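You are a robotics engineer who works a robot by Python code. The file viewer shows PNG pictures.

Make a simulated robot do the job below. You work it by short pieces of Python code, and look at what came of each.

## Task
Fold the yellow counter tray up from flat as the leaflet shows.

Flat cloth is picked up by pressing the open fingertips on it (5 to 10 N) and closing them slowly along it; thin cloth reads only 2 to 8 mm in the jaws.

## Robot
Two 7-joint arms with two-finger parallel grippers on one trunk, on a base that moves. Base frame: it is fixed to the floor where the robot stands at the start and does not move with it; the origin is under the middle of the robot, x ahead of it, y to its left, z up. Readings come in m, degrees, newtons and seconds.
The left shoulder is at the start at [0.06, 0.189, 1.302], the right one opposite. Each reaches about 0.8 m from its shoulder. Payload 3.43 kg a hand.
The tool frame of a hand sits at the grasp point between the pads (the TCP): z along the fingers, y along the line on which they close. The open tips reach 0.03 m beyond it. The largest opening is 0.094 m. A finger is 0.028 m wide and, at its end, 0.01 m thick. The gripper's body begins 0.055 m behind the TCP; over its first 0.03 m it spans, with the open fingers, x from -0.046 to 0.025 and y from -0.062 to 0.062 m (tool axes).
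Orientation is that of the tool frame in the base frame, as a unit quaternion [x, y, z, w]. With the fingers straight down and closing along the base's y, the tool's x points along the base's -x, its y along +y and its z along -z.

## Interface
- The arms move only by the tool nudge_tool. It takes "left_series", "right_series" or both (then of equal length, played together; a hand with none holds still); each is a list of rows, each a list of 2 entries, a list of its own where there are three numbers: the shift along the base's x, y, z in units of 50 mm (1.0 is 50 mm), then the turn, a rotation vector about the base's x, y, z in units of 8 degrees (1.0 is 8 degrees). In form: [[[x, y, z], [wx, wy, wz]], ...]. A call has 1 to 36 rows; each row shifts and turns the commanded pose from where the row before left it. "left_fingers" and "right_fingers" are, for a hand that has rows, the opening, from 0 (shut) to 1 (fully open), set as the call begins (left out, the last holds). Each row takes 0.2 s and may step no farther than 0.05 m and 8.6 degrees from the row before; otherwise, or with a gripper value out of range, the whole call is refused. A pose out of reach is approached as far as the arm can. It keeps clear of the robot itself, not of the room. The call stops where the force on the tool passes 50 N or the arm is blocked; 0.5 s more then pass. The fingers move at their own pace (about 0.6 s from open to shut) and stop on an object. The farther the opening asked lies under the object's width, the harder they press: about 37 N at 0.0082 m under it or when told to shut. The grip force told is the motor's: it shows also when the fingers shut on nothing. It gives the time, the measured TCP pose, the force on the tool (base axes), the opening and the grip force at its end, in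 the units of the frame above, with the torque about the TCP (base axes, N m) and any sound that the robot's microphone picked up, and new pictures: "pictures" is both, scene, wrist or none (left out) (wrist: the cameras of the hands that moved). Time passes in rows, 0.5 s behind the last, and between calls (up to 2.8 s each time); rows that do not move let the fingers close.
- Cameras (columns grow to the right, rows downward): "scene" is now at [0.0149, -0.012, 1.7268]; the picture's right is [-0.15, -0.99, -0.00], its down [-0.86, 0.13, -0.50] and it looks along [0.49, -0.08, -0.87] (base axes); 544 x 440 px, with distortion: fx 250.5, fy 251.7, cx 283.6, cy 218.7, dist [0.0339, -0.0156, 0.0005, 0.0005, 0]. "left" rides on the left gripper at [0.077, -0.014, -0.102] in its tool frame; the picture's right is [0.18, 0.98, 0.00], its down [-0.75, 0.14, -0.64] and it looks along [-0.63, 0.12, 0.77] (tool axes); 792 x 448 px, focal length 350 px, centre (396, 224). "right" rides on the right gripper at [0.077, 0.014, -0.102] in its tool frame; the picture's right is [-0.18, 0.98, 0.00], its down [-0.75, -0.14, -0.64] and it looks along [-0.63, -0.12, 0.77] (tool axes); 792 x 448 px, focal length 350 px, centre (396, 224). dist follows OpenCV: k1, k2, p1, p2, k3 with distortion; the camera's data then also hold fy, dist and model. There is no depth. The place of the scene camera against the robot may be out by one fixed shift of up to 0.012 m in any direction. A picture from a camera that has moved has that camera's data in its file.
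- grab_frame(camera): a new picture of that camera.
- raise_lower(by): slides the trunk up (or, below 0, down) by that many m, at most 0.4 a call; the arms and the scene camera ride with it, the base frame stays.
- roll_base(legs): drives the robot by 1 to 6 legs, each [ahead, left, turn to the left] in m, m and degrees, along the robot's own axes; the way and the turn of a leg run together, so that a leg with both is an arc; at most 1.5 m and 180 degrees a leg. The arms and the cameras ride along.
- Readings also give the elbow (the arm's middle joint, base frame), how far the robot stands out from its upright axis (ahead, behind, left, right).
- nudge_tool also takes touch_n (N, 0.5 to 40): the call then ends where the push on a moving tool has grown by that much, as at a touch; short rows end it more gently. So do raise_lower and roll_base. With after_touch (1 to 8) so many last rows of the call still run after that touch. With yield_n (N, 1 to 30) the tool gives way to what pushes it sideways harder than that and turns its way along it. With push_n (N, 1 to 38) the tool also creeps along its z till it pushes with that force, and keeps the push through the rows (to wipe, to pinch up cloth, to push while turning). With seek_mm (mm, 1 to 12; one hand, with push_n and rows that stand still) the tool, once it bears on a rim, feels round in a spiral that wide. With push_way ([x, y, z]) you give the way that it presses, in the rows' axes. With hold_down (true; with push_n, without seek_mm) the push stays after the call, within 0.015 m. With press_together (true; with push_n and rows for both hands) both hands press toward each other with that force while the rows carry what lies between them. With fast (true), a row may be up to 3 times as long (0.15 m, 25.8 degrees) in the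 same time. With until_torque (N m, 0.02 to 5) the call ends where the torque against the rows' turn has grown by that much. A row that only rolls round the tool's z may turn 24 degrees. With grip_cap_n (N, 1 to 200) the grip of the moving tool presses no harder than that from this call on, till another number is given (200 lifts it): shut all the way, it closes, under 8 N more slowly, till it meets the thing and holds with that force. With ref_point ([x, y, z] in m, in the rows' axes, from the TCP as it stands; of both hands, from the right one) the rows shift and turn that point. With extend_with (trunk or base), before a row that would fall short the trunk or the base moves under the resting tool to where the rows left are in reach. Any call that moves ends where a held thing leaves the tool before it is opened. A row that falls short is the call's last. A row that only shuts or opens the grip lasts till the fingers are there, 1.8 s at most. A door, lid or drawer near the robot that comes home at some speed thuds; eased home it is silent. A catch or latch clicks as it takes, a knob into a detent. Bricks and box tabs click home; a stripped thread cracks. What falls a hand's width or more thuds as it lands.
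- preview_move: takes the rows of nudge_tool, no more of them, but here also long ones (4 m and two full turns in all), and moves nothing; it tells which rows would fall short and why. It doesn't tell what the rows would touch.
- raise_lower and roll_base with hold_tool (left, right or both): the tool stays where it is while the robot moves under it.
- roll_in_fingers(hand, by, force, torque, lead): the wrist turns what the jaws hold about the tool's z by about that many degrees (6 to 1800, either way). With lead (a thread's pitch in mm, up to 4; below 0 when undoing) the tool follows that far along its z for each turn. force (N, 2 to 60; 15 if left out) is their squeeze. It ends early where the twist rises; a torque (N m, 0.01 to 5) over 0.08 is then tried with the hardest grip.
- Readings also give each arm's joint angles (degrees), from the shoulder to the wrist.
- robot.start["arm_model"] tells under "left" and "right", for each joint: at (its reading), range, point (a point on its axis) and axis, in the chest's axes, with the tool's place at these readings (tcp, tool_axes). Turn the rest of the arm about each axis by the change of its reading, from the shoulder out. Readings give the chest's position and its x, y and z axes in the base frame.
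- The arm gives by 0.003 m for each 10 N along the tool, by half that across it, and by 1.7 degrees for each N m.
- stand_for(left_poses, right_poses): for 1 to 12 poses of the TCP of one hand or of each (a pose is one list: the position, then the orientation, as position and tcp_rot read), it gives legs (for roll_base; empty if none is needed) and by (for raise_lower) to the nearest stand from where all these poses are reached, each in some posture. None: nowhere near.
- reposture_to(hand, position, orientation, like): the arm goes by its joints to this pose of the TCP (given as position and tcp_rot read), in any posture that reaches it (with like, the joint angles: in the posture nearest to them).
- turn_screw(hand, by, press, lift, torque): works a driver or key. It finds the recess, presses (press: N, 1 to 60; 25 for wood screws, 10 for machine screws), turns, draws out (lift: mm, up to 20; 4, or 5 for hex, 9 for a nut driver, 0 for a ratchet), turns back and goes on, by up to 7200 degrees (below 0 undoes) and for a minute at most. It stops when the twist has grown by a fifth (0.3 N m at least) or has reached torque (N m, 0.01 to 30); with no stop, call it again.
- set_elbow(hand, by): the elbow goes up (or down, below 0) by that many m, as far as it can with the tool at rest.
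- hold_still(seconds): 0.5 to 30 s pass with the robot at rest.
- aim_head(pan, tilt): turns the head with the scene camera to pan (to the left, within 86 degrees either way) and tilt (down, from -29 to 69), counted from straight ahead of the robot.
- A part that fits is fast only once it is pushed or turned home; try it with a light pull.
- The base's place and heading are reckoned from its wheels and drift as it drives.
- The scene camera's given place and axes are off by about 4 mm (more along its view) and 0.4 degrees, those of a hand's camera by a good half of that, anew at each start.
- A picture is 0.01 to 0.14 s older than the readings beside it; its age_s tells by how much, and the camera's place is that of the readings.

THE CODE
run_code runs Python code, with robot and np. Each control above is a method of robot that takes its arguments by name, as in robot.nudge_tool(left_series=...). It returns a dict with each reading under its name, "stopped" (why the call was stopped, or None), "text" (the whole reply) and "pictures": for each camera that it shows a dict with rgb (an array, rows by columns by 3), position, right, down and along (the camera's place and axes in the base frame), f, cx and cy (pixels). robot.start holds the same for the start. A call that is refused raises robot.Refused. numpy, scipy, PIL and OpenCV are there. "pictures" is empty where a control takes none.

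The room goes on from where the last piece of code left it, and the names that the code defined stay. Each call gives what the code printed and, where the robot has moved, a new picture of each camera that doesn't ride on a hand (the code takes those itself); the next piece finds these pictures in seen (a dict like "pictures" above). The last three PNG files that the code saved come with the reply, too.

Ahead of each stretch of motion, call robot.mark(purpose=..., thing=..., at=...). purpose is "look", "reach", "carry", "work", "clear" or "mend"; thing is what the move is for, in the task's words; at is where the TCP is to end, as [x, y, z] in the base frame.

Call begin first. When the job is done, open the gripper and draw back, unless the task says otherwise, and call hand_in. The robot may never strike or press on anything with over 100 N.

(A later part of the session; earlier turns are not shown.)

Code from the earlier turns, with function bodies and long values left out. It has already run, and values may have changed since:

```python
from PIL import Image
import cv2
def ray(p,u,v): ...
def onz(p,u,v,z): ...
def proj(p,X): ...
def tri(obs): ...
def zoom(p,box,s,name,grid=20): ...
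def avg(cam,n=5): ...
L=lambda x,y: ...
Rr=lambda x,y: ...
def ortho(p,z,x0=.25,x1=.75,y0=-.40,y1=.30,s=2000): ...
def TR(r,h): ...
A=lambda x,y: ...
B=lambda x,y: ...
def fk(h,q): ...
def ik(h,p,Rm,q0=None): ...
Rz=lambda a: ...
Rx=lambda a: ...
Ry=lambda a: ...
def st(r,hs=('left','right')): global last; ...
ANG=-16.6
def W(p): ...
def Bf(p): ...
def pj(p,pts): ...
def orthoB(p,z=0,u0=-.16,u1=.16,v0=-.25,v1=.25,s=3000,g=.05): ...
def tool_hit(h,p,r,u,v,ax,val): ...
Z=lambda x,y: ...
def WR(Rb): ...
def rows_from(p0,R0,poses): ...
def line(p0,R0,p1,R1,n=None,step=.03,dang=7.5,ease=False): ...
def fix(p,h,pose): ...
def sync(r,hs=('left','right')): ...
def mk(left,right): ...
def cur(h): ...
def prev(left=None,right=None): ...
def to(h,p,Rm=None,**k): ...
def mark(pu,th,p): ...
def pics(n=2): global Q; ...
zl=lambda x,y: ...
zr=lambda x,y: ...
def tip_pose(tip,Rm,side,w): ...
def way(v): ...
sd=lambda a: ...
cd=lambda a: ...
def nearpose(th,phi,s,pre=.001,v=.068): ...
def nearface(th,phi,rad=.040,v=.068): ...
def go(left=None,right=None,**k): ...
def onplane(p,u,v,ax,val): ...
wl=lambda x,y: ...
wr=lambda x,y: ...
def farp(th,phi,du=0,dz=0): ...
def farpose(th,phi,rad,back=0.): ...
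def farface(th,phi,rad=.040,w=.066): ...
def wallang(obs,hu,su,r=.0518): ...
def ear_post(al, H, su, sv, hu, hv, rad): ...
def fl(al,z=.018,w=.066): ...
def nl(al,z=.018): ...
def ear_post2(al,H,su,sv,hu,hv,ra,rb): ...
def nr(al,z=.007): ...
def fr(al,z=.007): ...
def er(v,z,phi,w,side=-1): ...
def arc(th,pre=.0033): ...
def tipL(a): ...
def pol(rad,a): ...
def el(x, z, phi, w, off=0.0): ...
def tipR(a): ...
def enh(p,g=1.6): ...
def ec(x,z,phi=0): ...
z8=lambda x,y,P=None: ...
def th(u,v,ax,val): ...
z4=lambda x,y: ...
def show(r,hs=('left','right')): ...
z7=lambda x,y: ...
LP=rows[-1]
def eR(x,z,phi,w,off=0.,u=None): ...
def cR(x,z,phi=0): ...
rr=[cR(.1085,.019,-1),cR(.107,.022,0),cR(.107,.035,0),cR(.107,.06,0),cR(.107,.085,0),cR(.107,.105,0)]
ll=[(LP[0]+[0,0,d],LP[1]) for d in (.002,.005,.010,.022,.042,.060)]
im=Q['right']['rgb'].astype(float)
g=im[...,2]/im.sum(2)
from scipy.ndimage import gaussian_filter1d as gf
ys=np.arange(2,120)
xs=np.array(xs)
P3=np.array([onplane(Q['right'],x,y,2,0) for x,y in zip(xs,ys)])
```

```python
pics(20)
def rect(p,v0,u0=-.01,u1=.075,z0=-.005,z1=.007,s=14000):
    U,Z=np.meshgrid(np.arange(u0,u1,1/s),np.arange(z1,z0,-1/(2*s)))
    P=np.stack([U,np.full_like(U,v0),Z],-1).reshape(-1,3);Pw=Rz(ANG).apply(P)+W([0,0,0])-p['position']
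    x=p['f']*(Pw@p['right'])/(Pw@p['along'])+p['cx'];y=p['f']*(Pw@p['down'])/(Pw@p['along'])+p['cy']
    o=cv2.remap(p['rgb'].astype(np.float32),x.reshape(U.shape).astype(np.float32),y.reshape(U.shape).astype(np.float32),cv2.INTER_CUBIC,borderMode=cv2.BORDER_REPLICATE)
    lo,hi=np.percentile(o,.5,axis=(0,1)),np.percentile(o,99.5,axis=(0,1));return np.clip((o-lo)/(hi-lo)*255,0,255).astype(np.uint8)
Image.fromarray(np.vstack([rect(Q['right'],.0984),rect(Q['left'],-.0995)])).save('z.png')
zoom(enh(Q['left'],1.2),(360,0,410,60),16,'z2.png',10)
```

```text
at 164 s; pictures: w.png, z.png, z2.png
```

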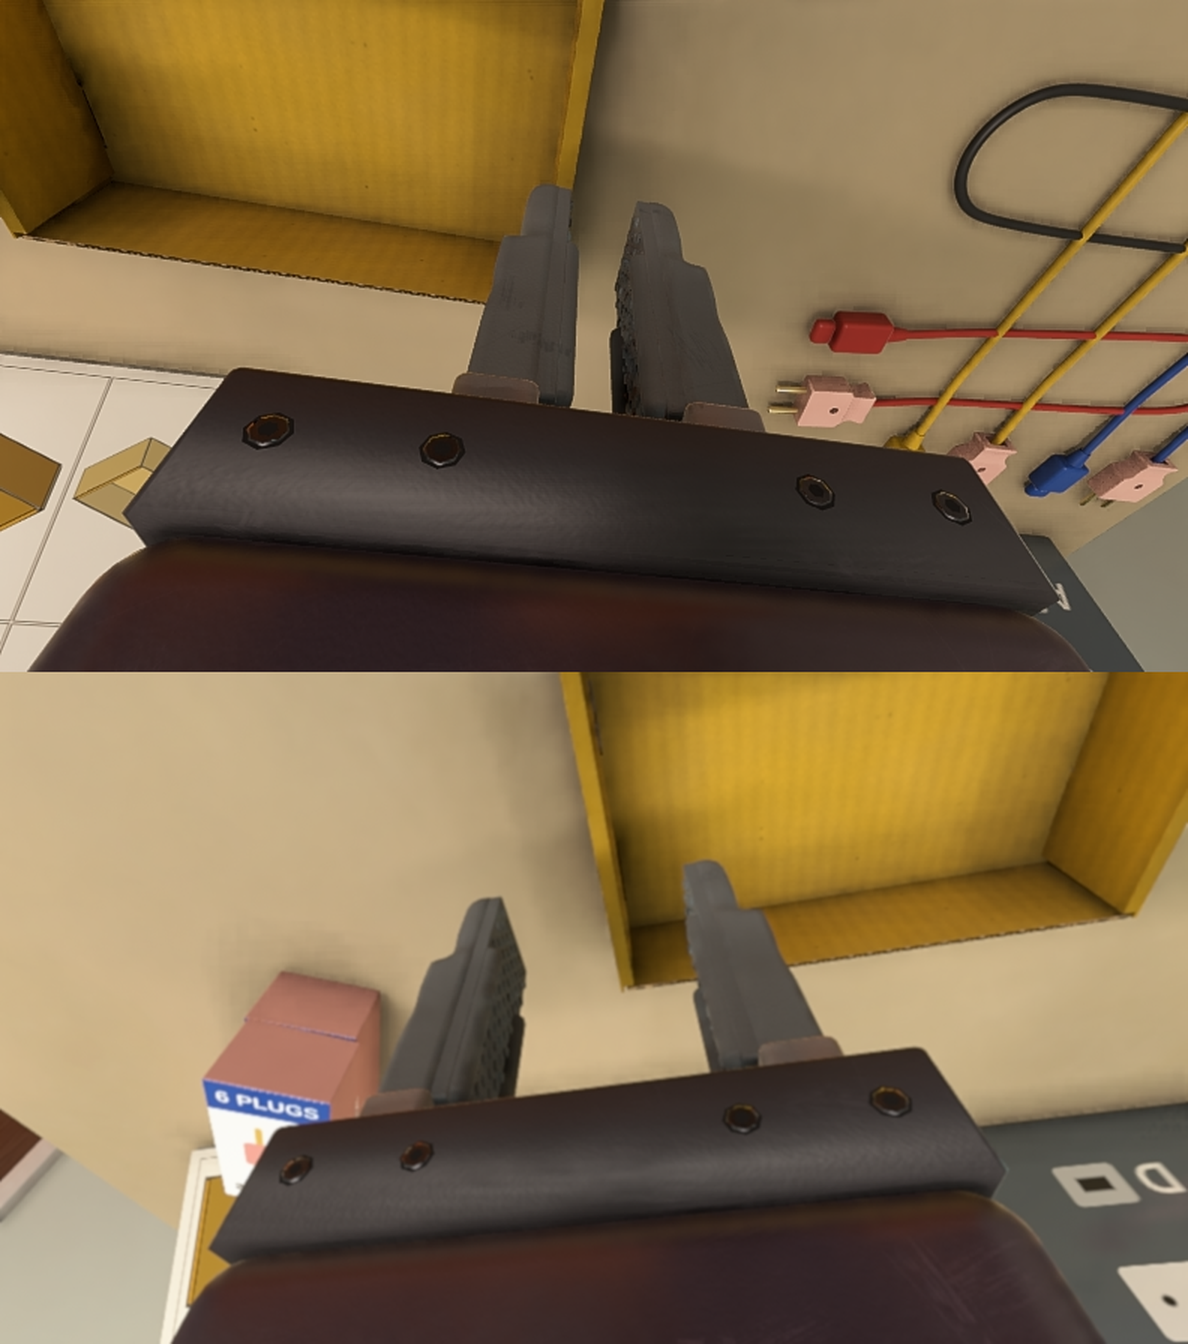

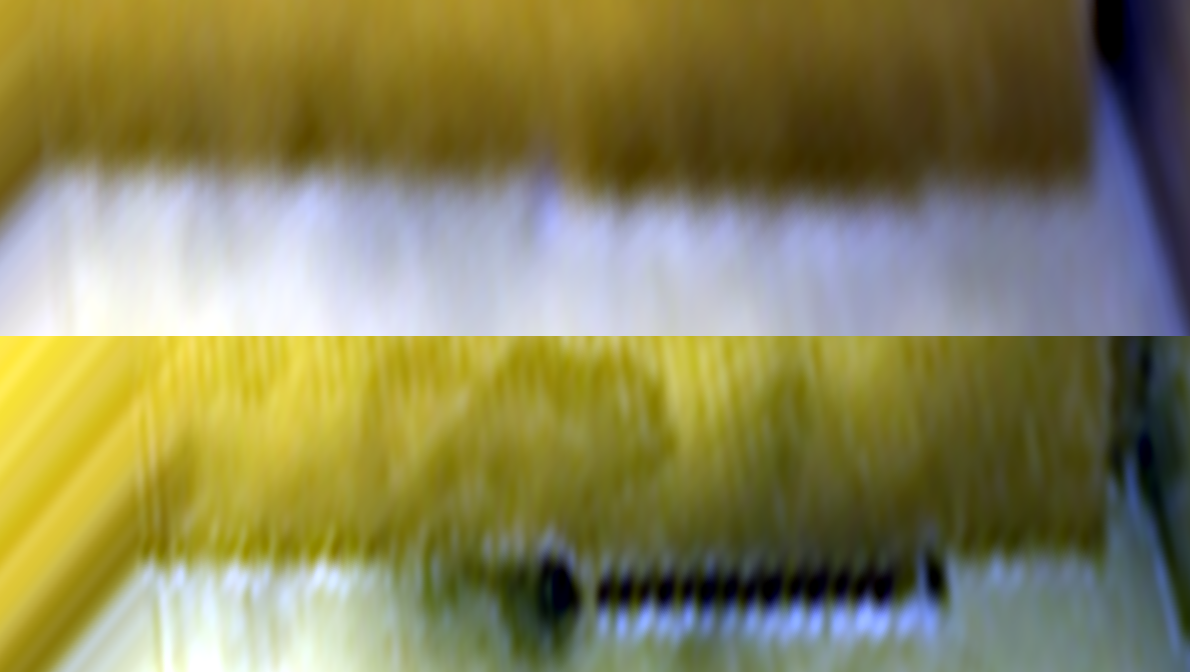

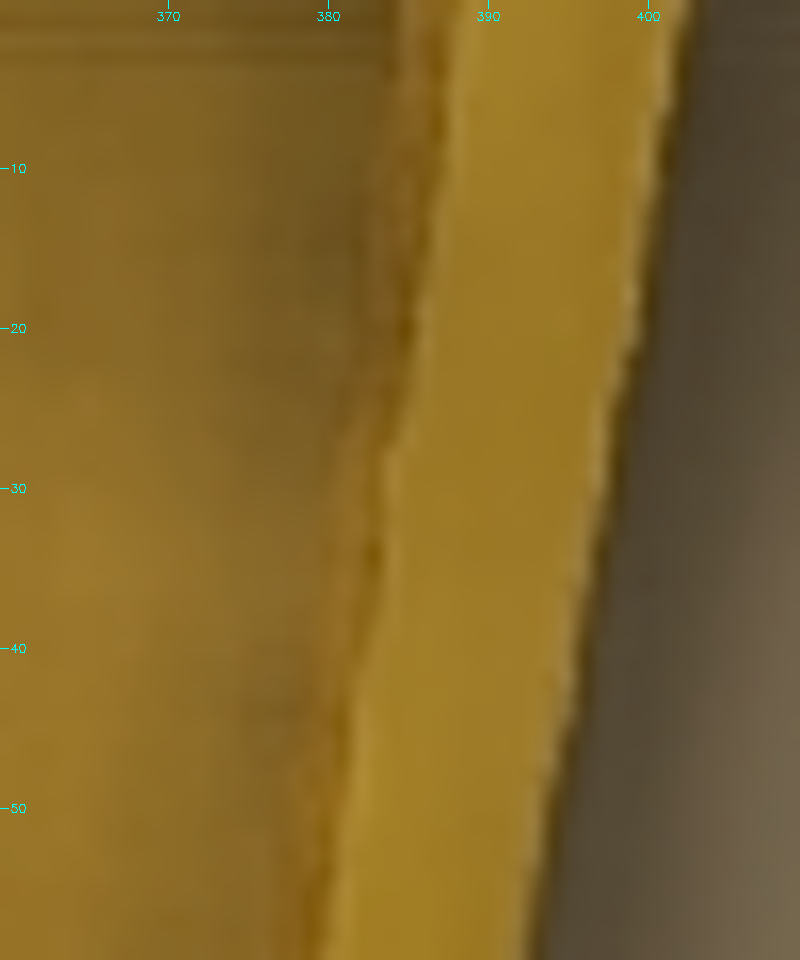

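```python
def top(p,u0,u1,v0,v1,s=9000,k=5):
    U,V=np.meshgrid(np.arange(u0,u1,1/s),np.arange(v0,v1,1/(k*s)))
    P=np.stack([U,V,0*U],-1).reshape(-1,3);Pw=Rz(ANG).apply(P)+W([0,0,0])-p['position']
    x=p['f']*(Pw@p['right'])/(Pw@p['along'])+p['cx'];y=p['f']*(Pw@p['down'])/(Pw@p['along'])+p['cy']
    return cv2.remap(p['rgb'].astype(np.float32),x.reshape(U.shape).astype(np.float32),y.reshape(U.shape).astype(np.float32),cv2.INTER_CUBIC,borderMode=cv2.BORDER_REPLICATE)
o=top(Q['right'],-.045,.075,-.106,-.092)
lo,hi=np.percentile(o,.5,axis=(0,1)),np.percentile(o,99.5,axis=(0,1));Image.fromarray(np.clip(o*1.5,0,255).astype(np.uint8)).save('z.png')
for a,b in ((-.034,-.02),(-.012,0)):
    o=top(Q['right'],a,b,-.103,-.095,s=4000,k=1).mean(1);print(a,b)
    for i,c in enumerate(o): print(round(-103+i*.25,2),c.round())
```

```text
-0.034 -0.02
-103.0 [162. 125.  36.]
-102.75 [155. 119.  35.]
-102.5 [146. 110.  31.]
-102.25 [134. 100.  25.]
-102.0 [121.  88.  18.]
-101.75 [109.  77.  12.]
-101.5 [100.  69.   9.]
-101.25 [95. 65.  8.]
-101.0 [92. 63. 10.]
-100.75 [91. 63. 13.]
-100.5 [90. 63. 16.]
-100.25 [88. 62. 19.]
-100.0 [85. 60. 21.]
-99.75 [81. 57. 22.]
-99.5 [76. 54. 22.]
-99.25 [72. 52. 22.]
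-99.0 [70. 51. 23.]
-98.75 [70. 52. 24.]
-98.5 [72. 54. 25.]
-98.25 [75. 57. 26.]
-98.0 [79. 60. 26.]
-97.75 [82. 62. 25.]
-97.5 [84. 64. 24.]
-97.25 [86. 65. 23.]
-97.0 [87. 66. 22.]
-96.75 [88. 67. 21.]
-96.5 [89. 67. 21.]
-96.25 [91. 68. 21.]
-96.0 [92. 69. 21.]
-95.75 [93. 70. 21.]
-95.5 [94. 71. 22.]
-95.25 [96. 72. 22.]
-0.012 0
-103.0 [167. 129.  39.]
-102.75 [160. 122.  36.]
-102.5 [150. 114.  32.]
-102.25 [139. 104.  26.]
-102.0 [128.  93.  20.]
-101.75 [119.  84.  15.]
-101.5 [112.  78.  12.]
-101.25 [108.  75.  11.]
-101.0 [107.  74.  12.]
-100.75 [106.  74.  14.]
-100.5 [106.  74.  16.]
-100.25 [105.  74.  17.]
-100.0 [103.  73.  17.]
-99.75 [101.  72.  17.]
-99.5 [99. 71. 17.]
-99.25 [97. 70. 17.]
-99.0 [96. 70. 17.]
-98.75 [95. 70. 18.]
-98.5 [95. 70. 18.]
-98.25 [95. 70. 19.]
-98.0 [95. 71. 19.]
-97.75 [96. 71. 20.]
-97.5 [96. 72. 20.]
-97.25 [97. 72. 20.]
-97.0 [98. 73. 20.]
-96.75 [98. 73. 20.]
-96.5 [99. 74. 20.]
-96.25 [100.  75.  20.]
-96.0 [102.  76.  21.]
-95.75 [103.  77.  21.]
-95.5 [105.  78.  21.]
-95.25 [106.  79.  22.]
at 164 s; pictures: z.png
```

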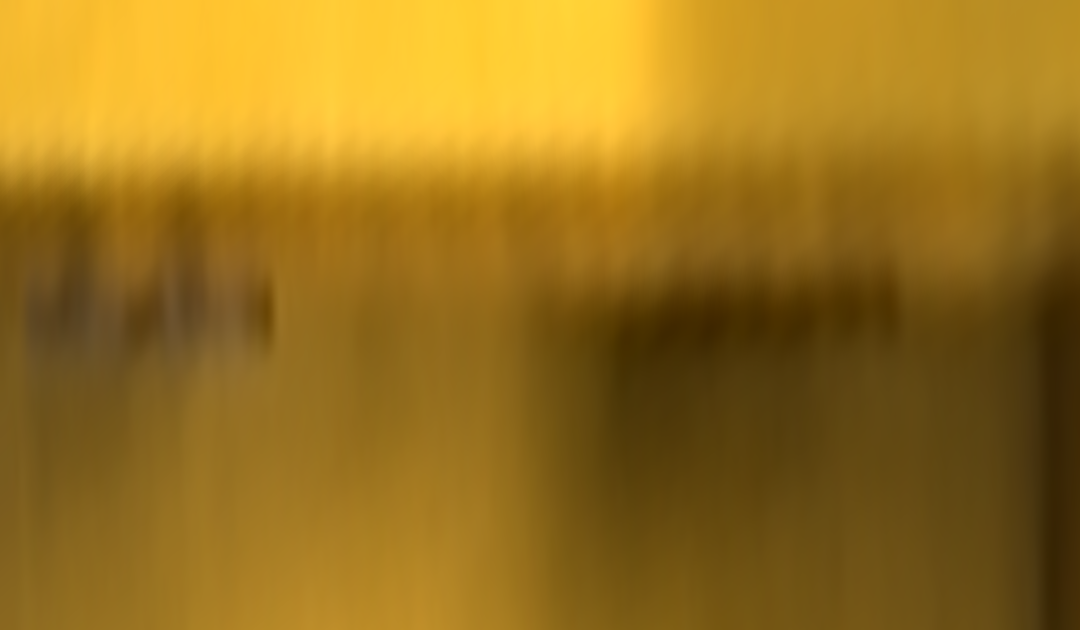

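```python
ll=to('left',[-.06,.17,.22],n=6,ease=True);rr=to('right',[-.06,-.17,.22],n=6,ease=True)
mark('clear','yellow counter tray',rr[-1][0])
r=go(left=ll,right=rr,lw=.094,rw=.094)
pics(4)
zoom(enh(Q['scene'],1.2),(70,90,430,300),4,'s.png',0)
Image.fromarray(robot.start['pictures']['scene']['rgb']).resize((1088,880),Image.LANCZOS).save('s0.png')
```

```text
t 166.2 stopped: None []
left tcp [-0.0584  0.1684  0.2201] tips [-0.0586  0.1216  0.1875] [-0.0581  0.2153  0.1877] F [ 0.1 -0.5  0.3] T [-0.01 -0.02  0.01] w 0.0937 0.2
right tcp [-0.0592 -0.1684  0.2181] tips [-0.0597 -0.2153  0.1857] [-0.0592 -0.1216  0.1855] F [ 1.5 -0.5  0. ] T [ 0.03 -0.01  0.  ] w 0.0937 0.1
left q [-3.1, 31.6, -8.9, 137.0, -0.3, 20.2, 2.8] meanF None
right q [-4.3, 20.8, 11.9, 125.5, -0.1, 22.2, 4.9] meanF None
at 166 s; pictures: scene, w.png, s.png, s0.png
```

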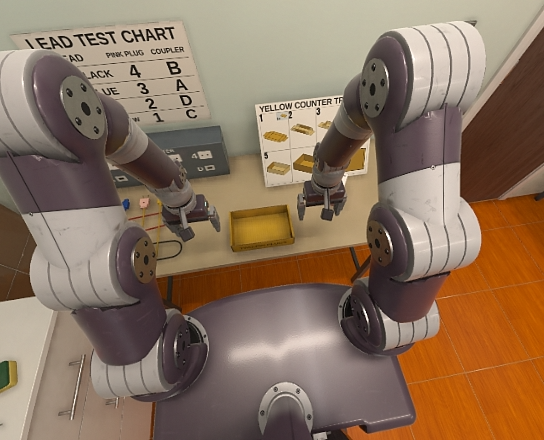

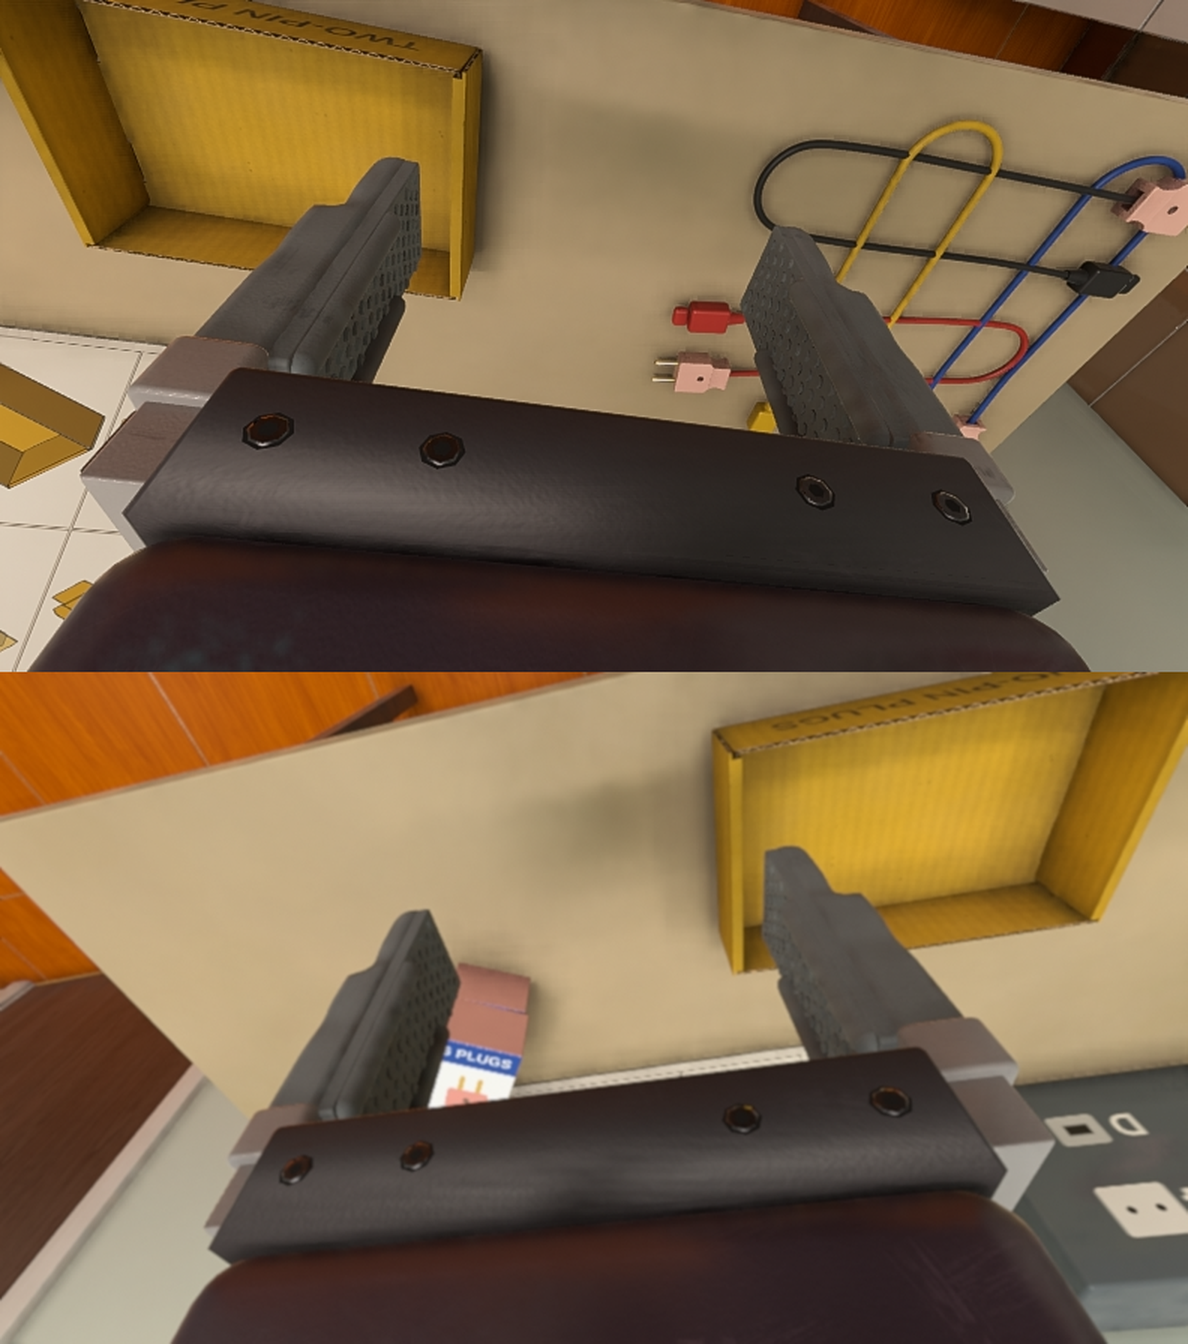

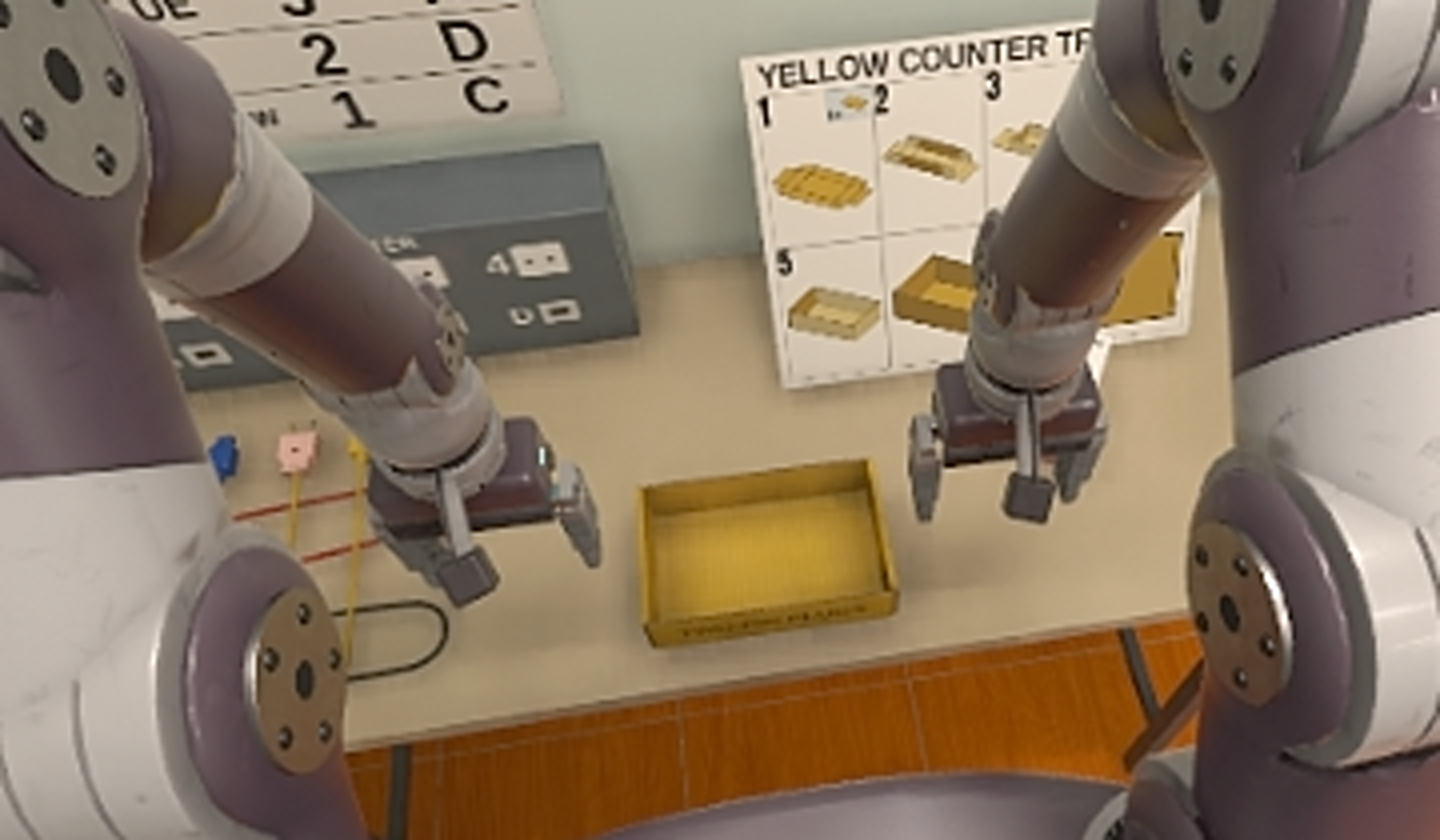

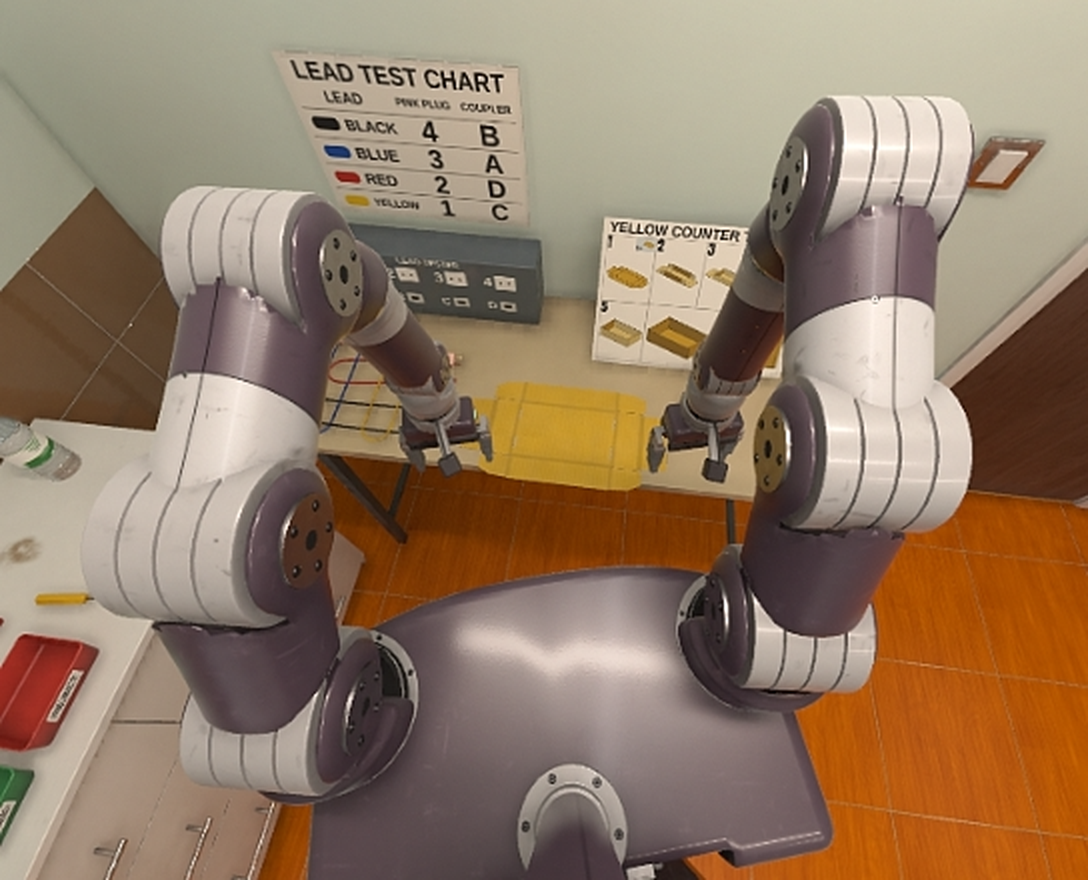

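```python
A={h:Q[h]['rgb'].astype(float) for h in ('left','right')}
show(robot.hold_still(seconds=3));pics(4)
for h in A:
    B=Q[h]['rgb'].astype(float);d=cv2.GaussianBlur(np.abs(B*A[h].mean()/B.mean()-A[h]).mean(2),(0,0),1.5);print(h,d.mean().round(2),d.max().round(1))
a=enh(Q['left'],1.4)[0:210,0:340];b=enh(Q['right'],1.1)[0:210,452:792]
Image.fromarray(np.vstack([a,b])).resize((1020,1260),Image.LANCZOS).save('z.png')
```

```text
t 169.2 stopped: None []
left tcp [-0.0585  0.1686  0.2205] tips [-0.0587  0.1218  0.1879] [-0.0582  0.2155  0.1881] F [-0.4 -0.  -0.4] T [ 0.02  0.01 -0.01] w 0.0937 0.1
right tcp [-0.0592 -0.1682  0.2184] tips [-0.0597 -0.2151  0.186 ] [-0.0592 -0.1214  0.1858] F [-0.2 -0.6 -0.5] T [ 0.   -0.01 -0.01] w 0.0937 0.1
left 1.83 60.0
right 1.15 35.5
at 169 s; pictures: scene, w.png, z.png
```

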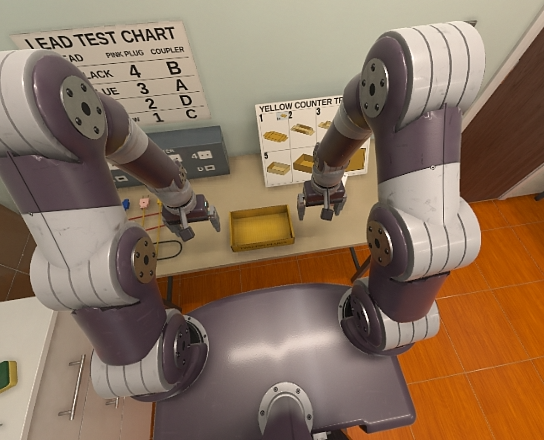

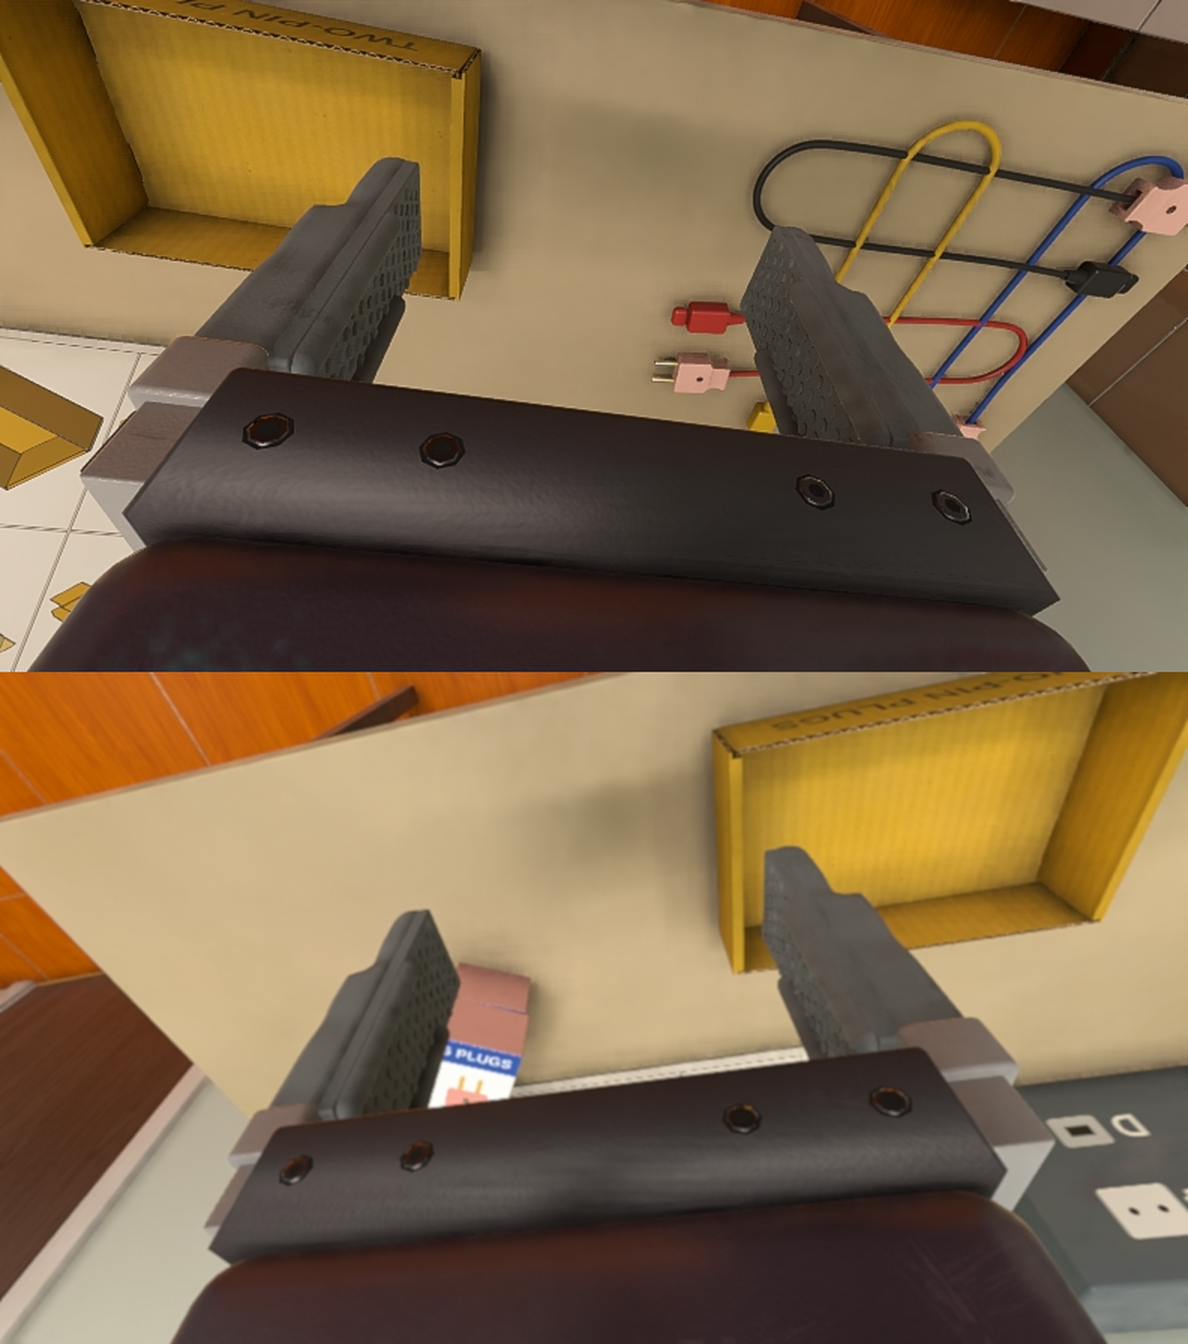

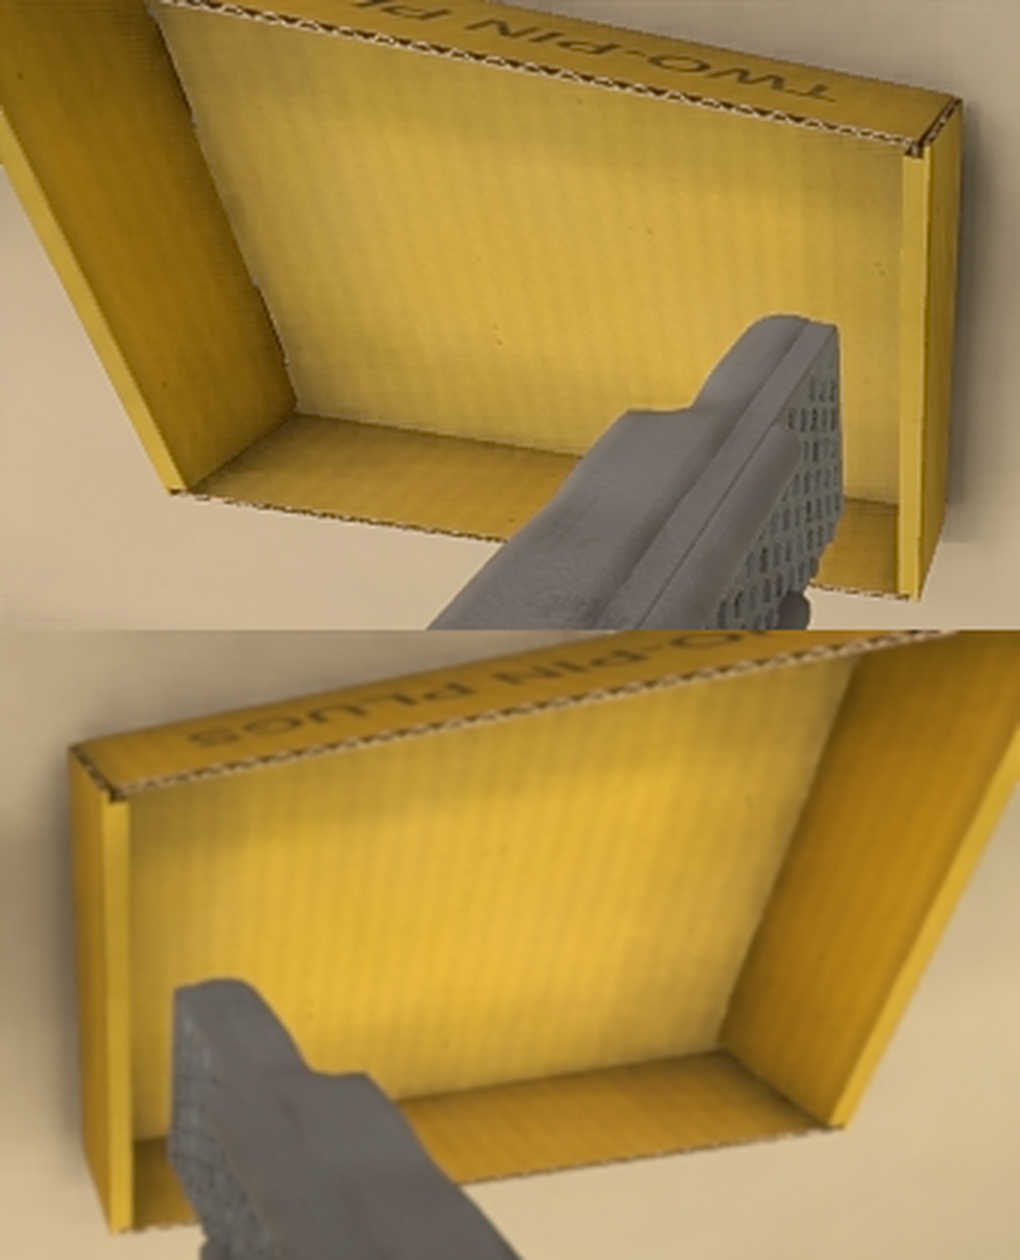

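Request:
hand_in()

```text
Handed in.
```

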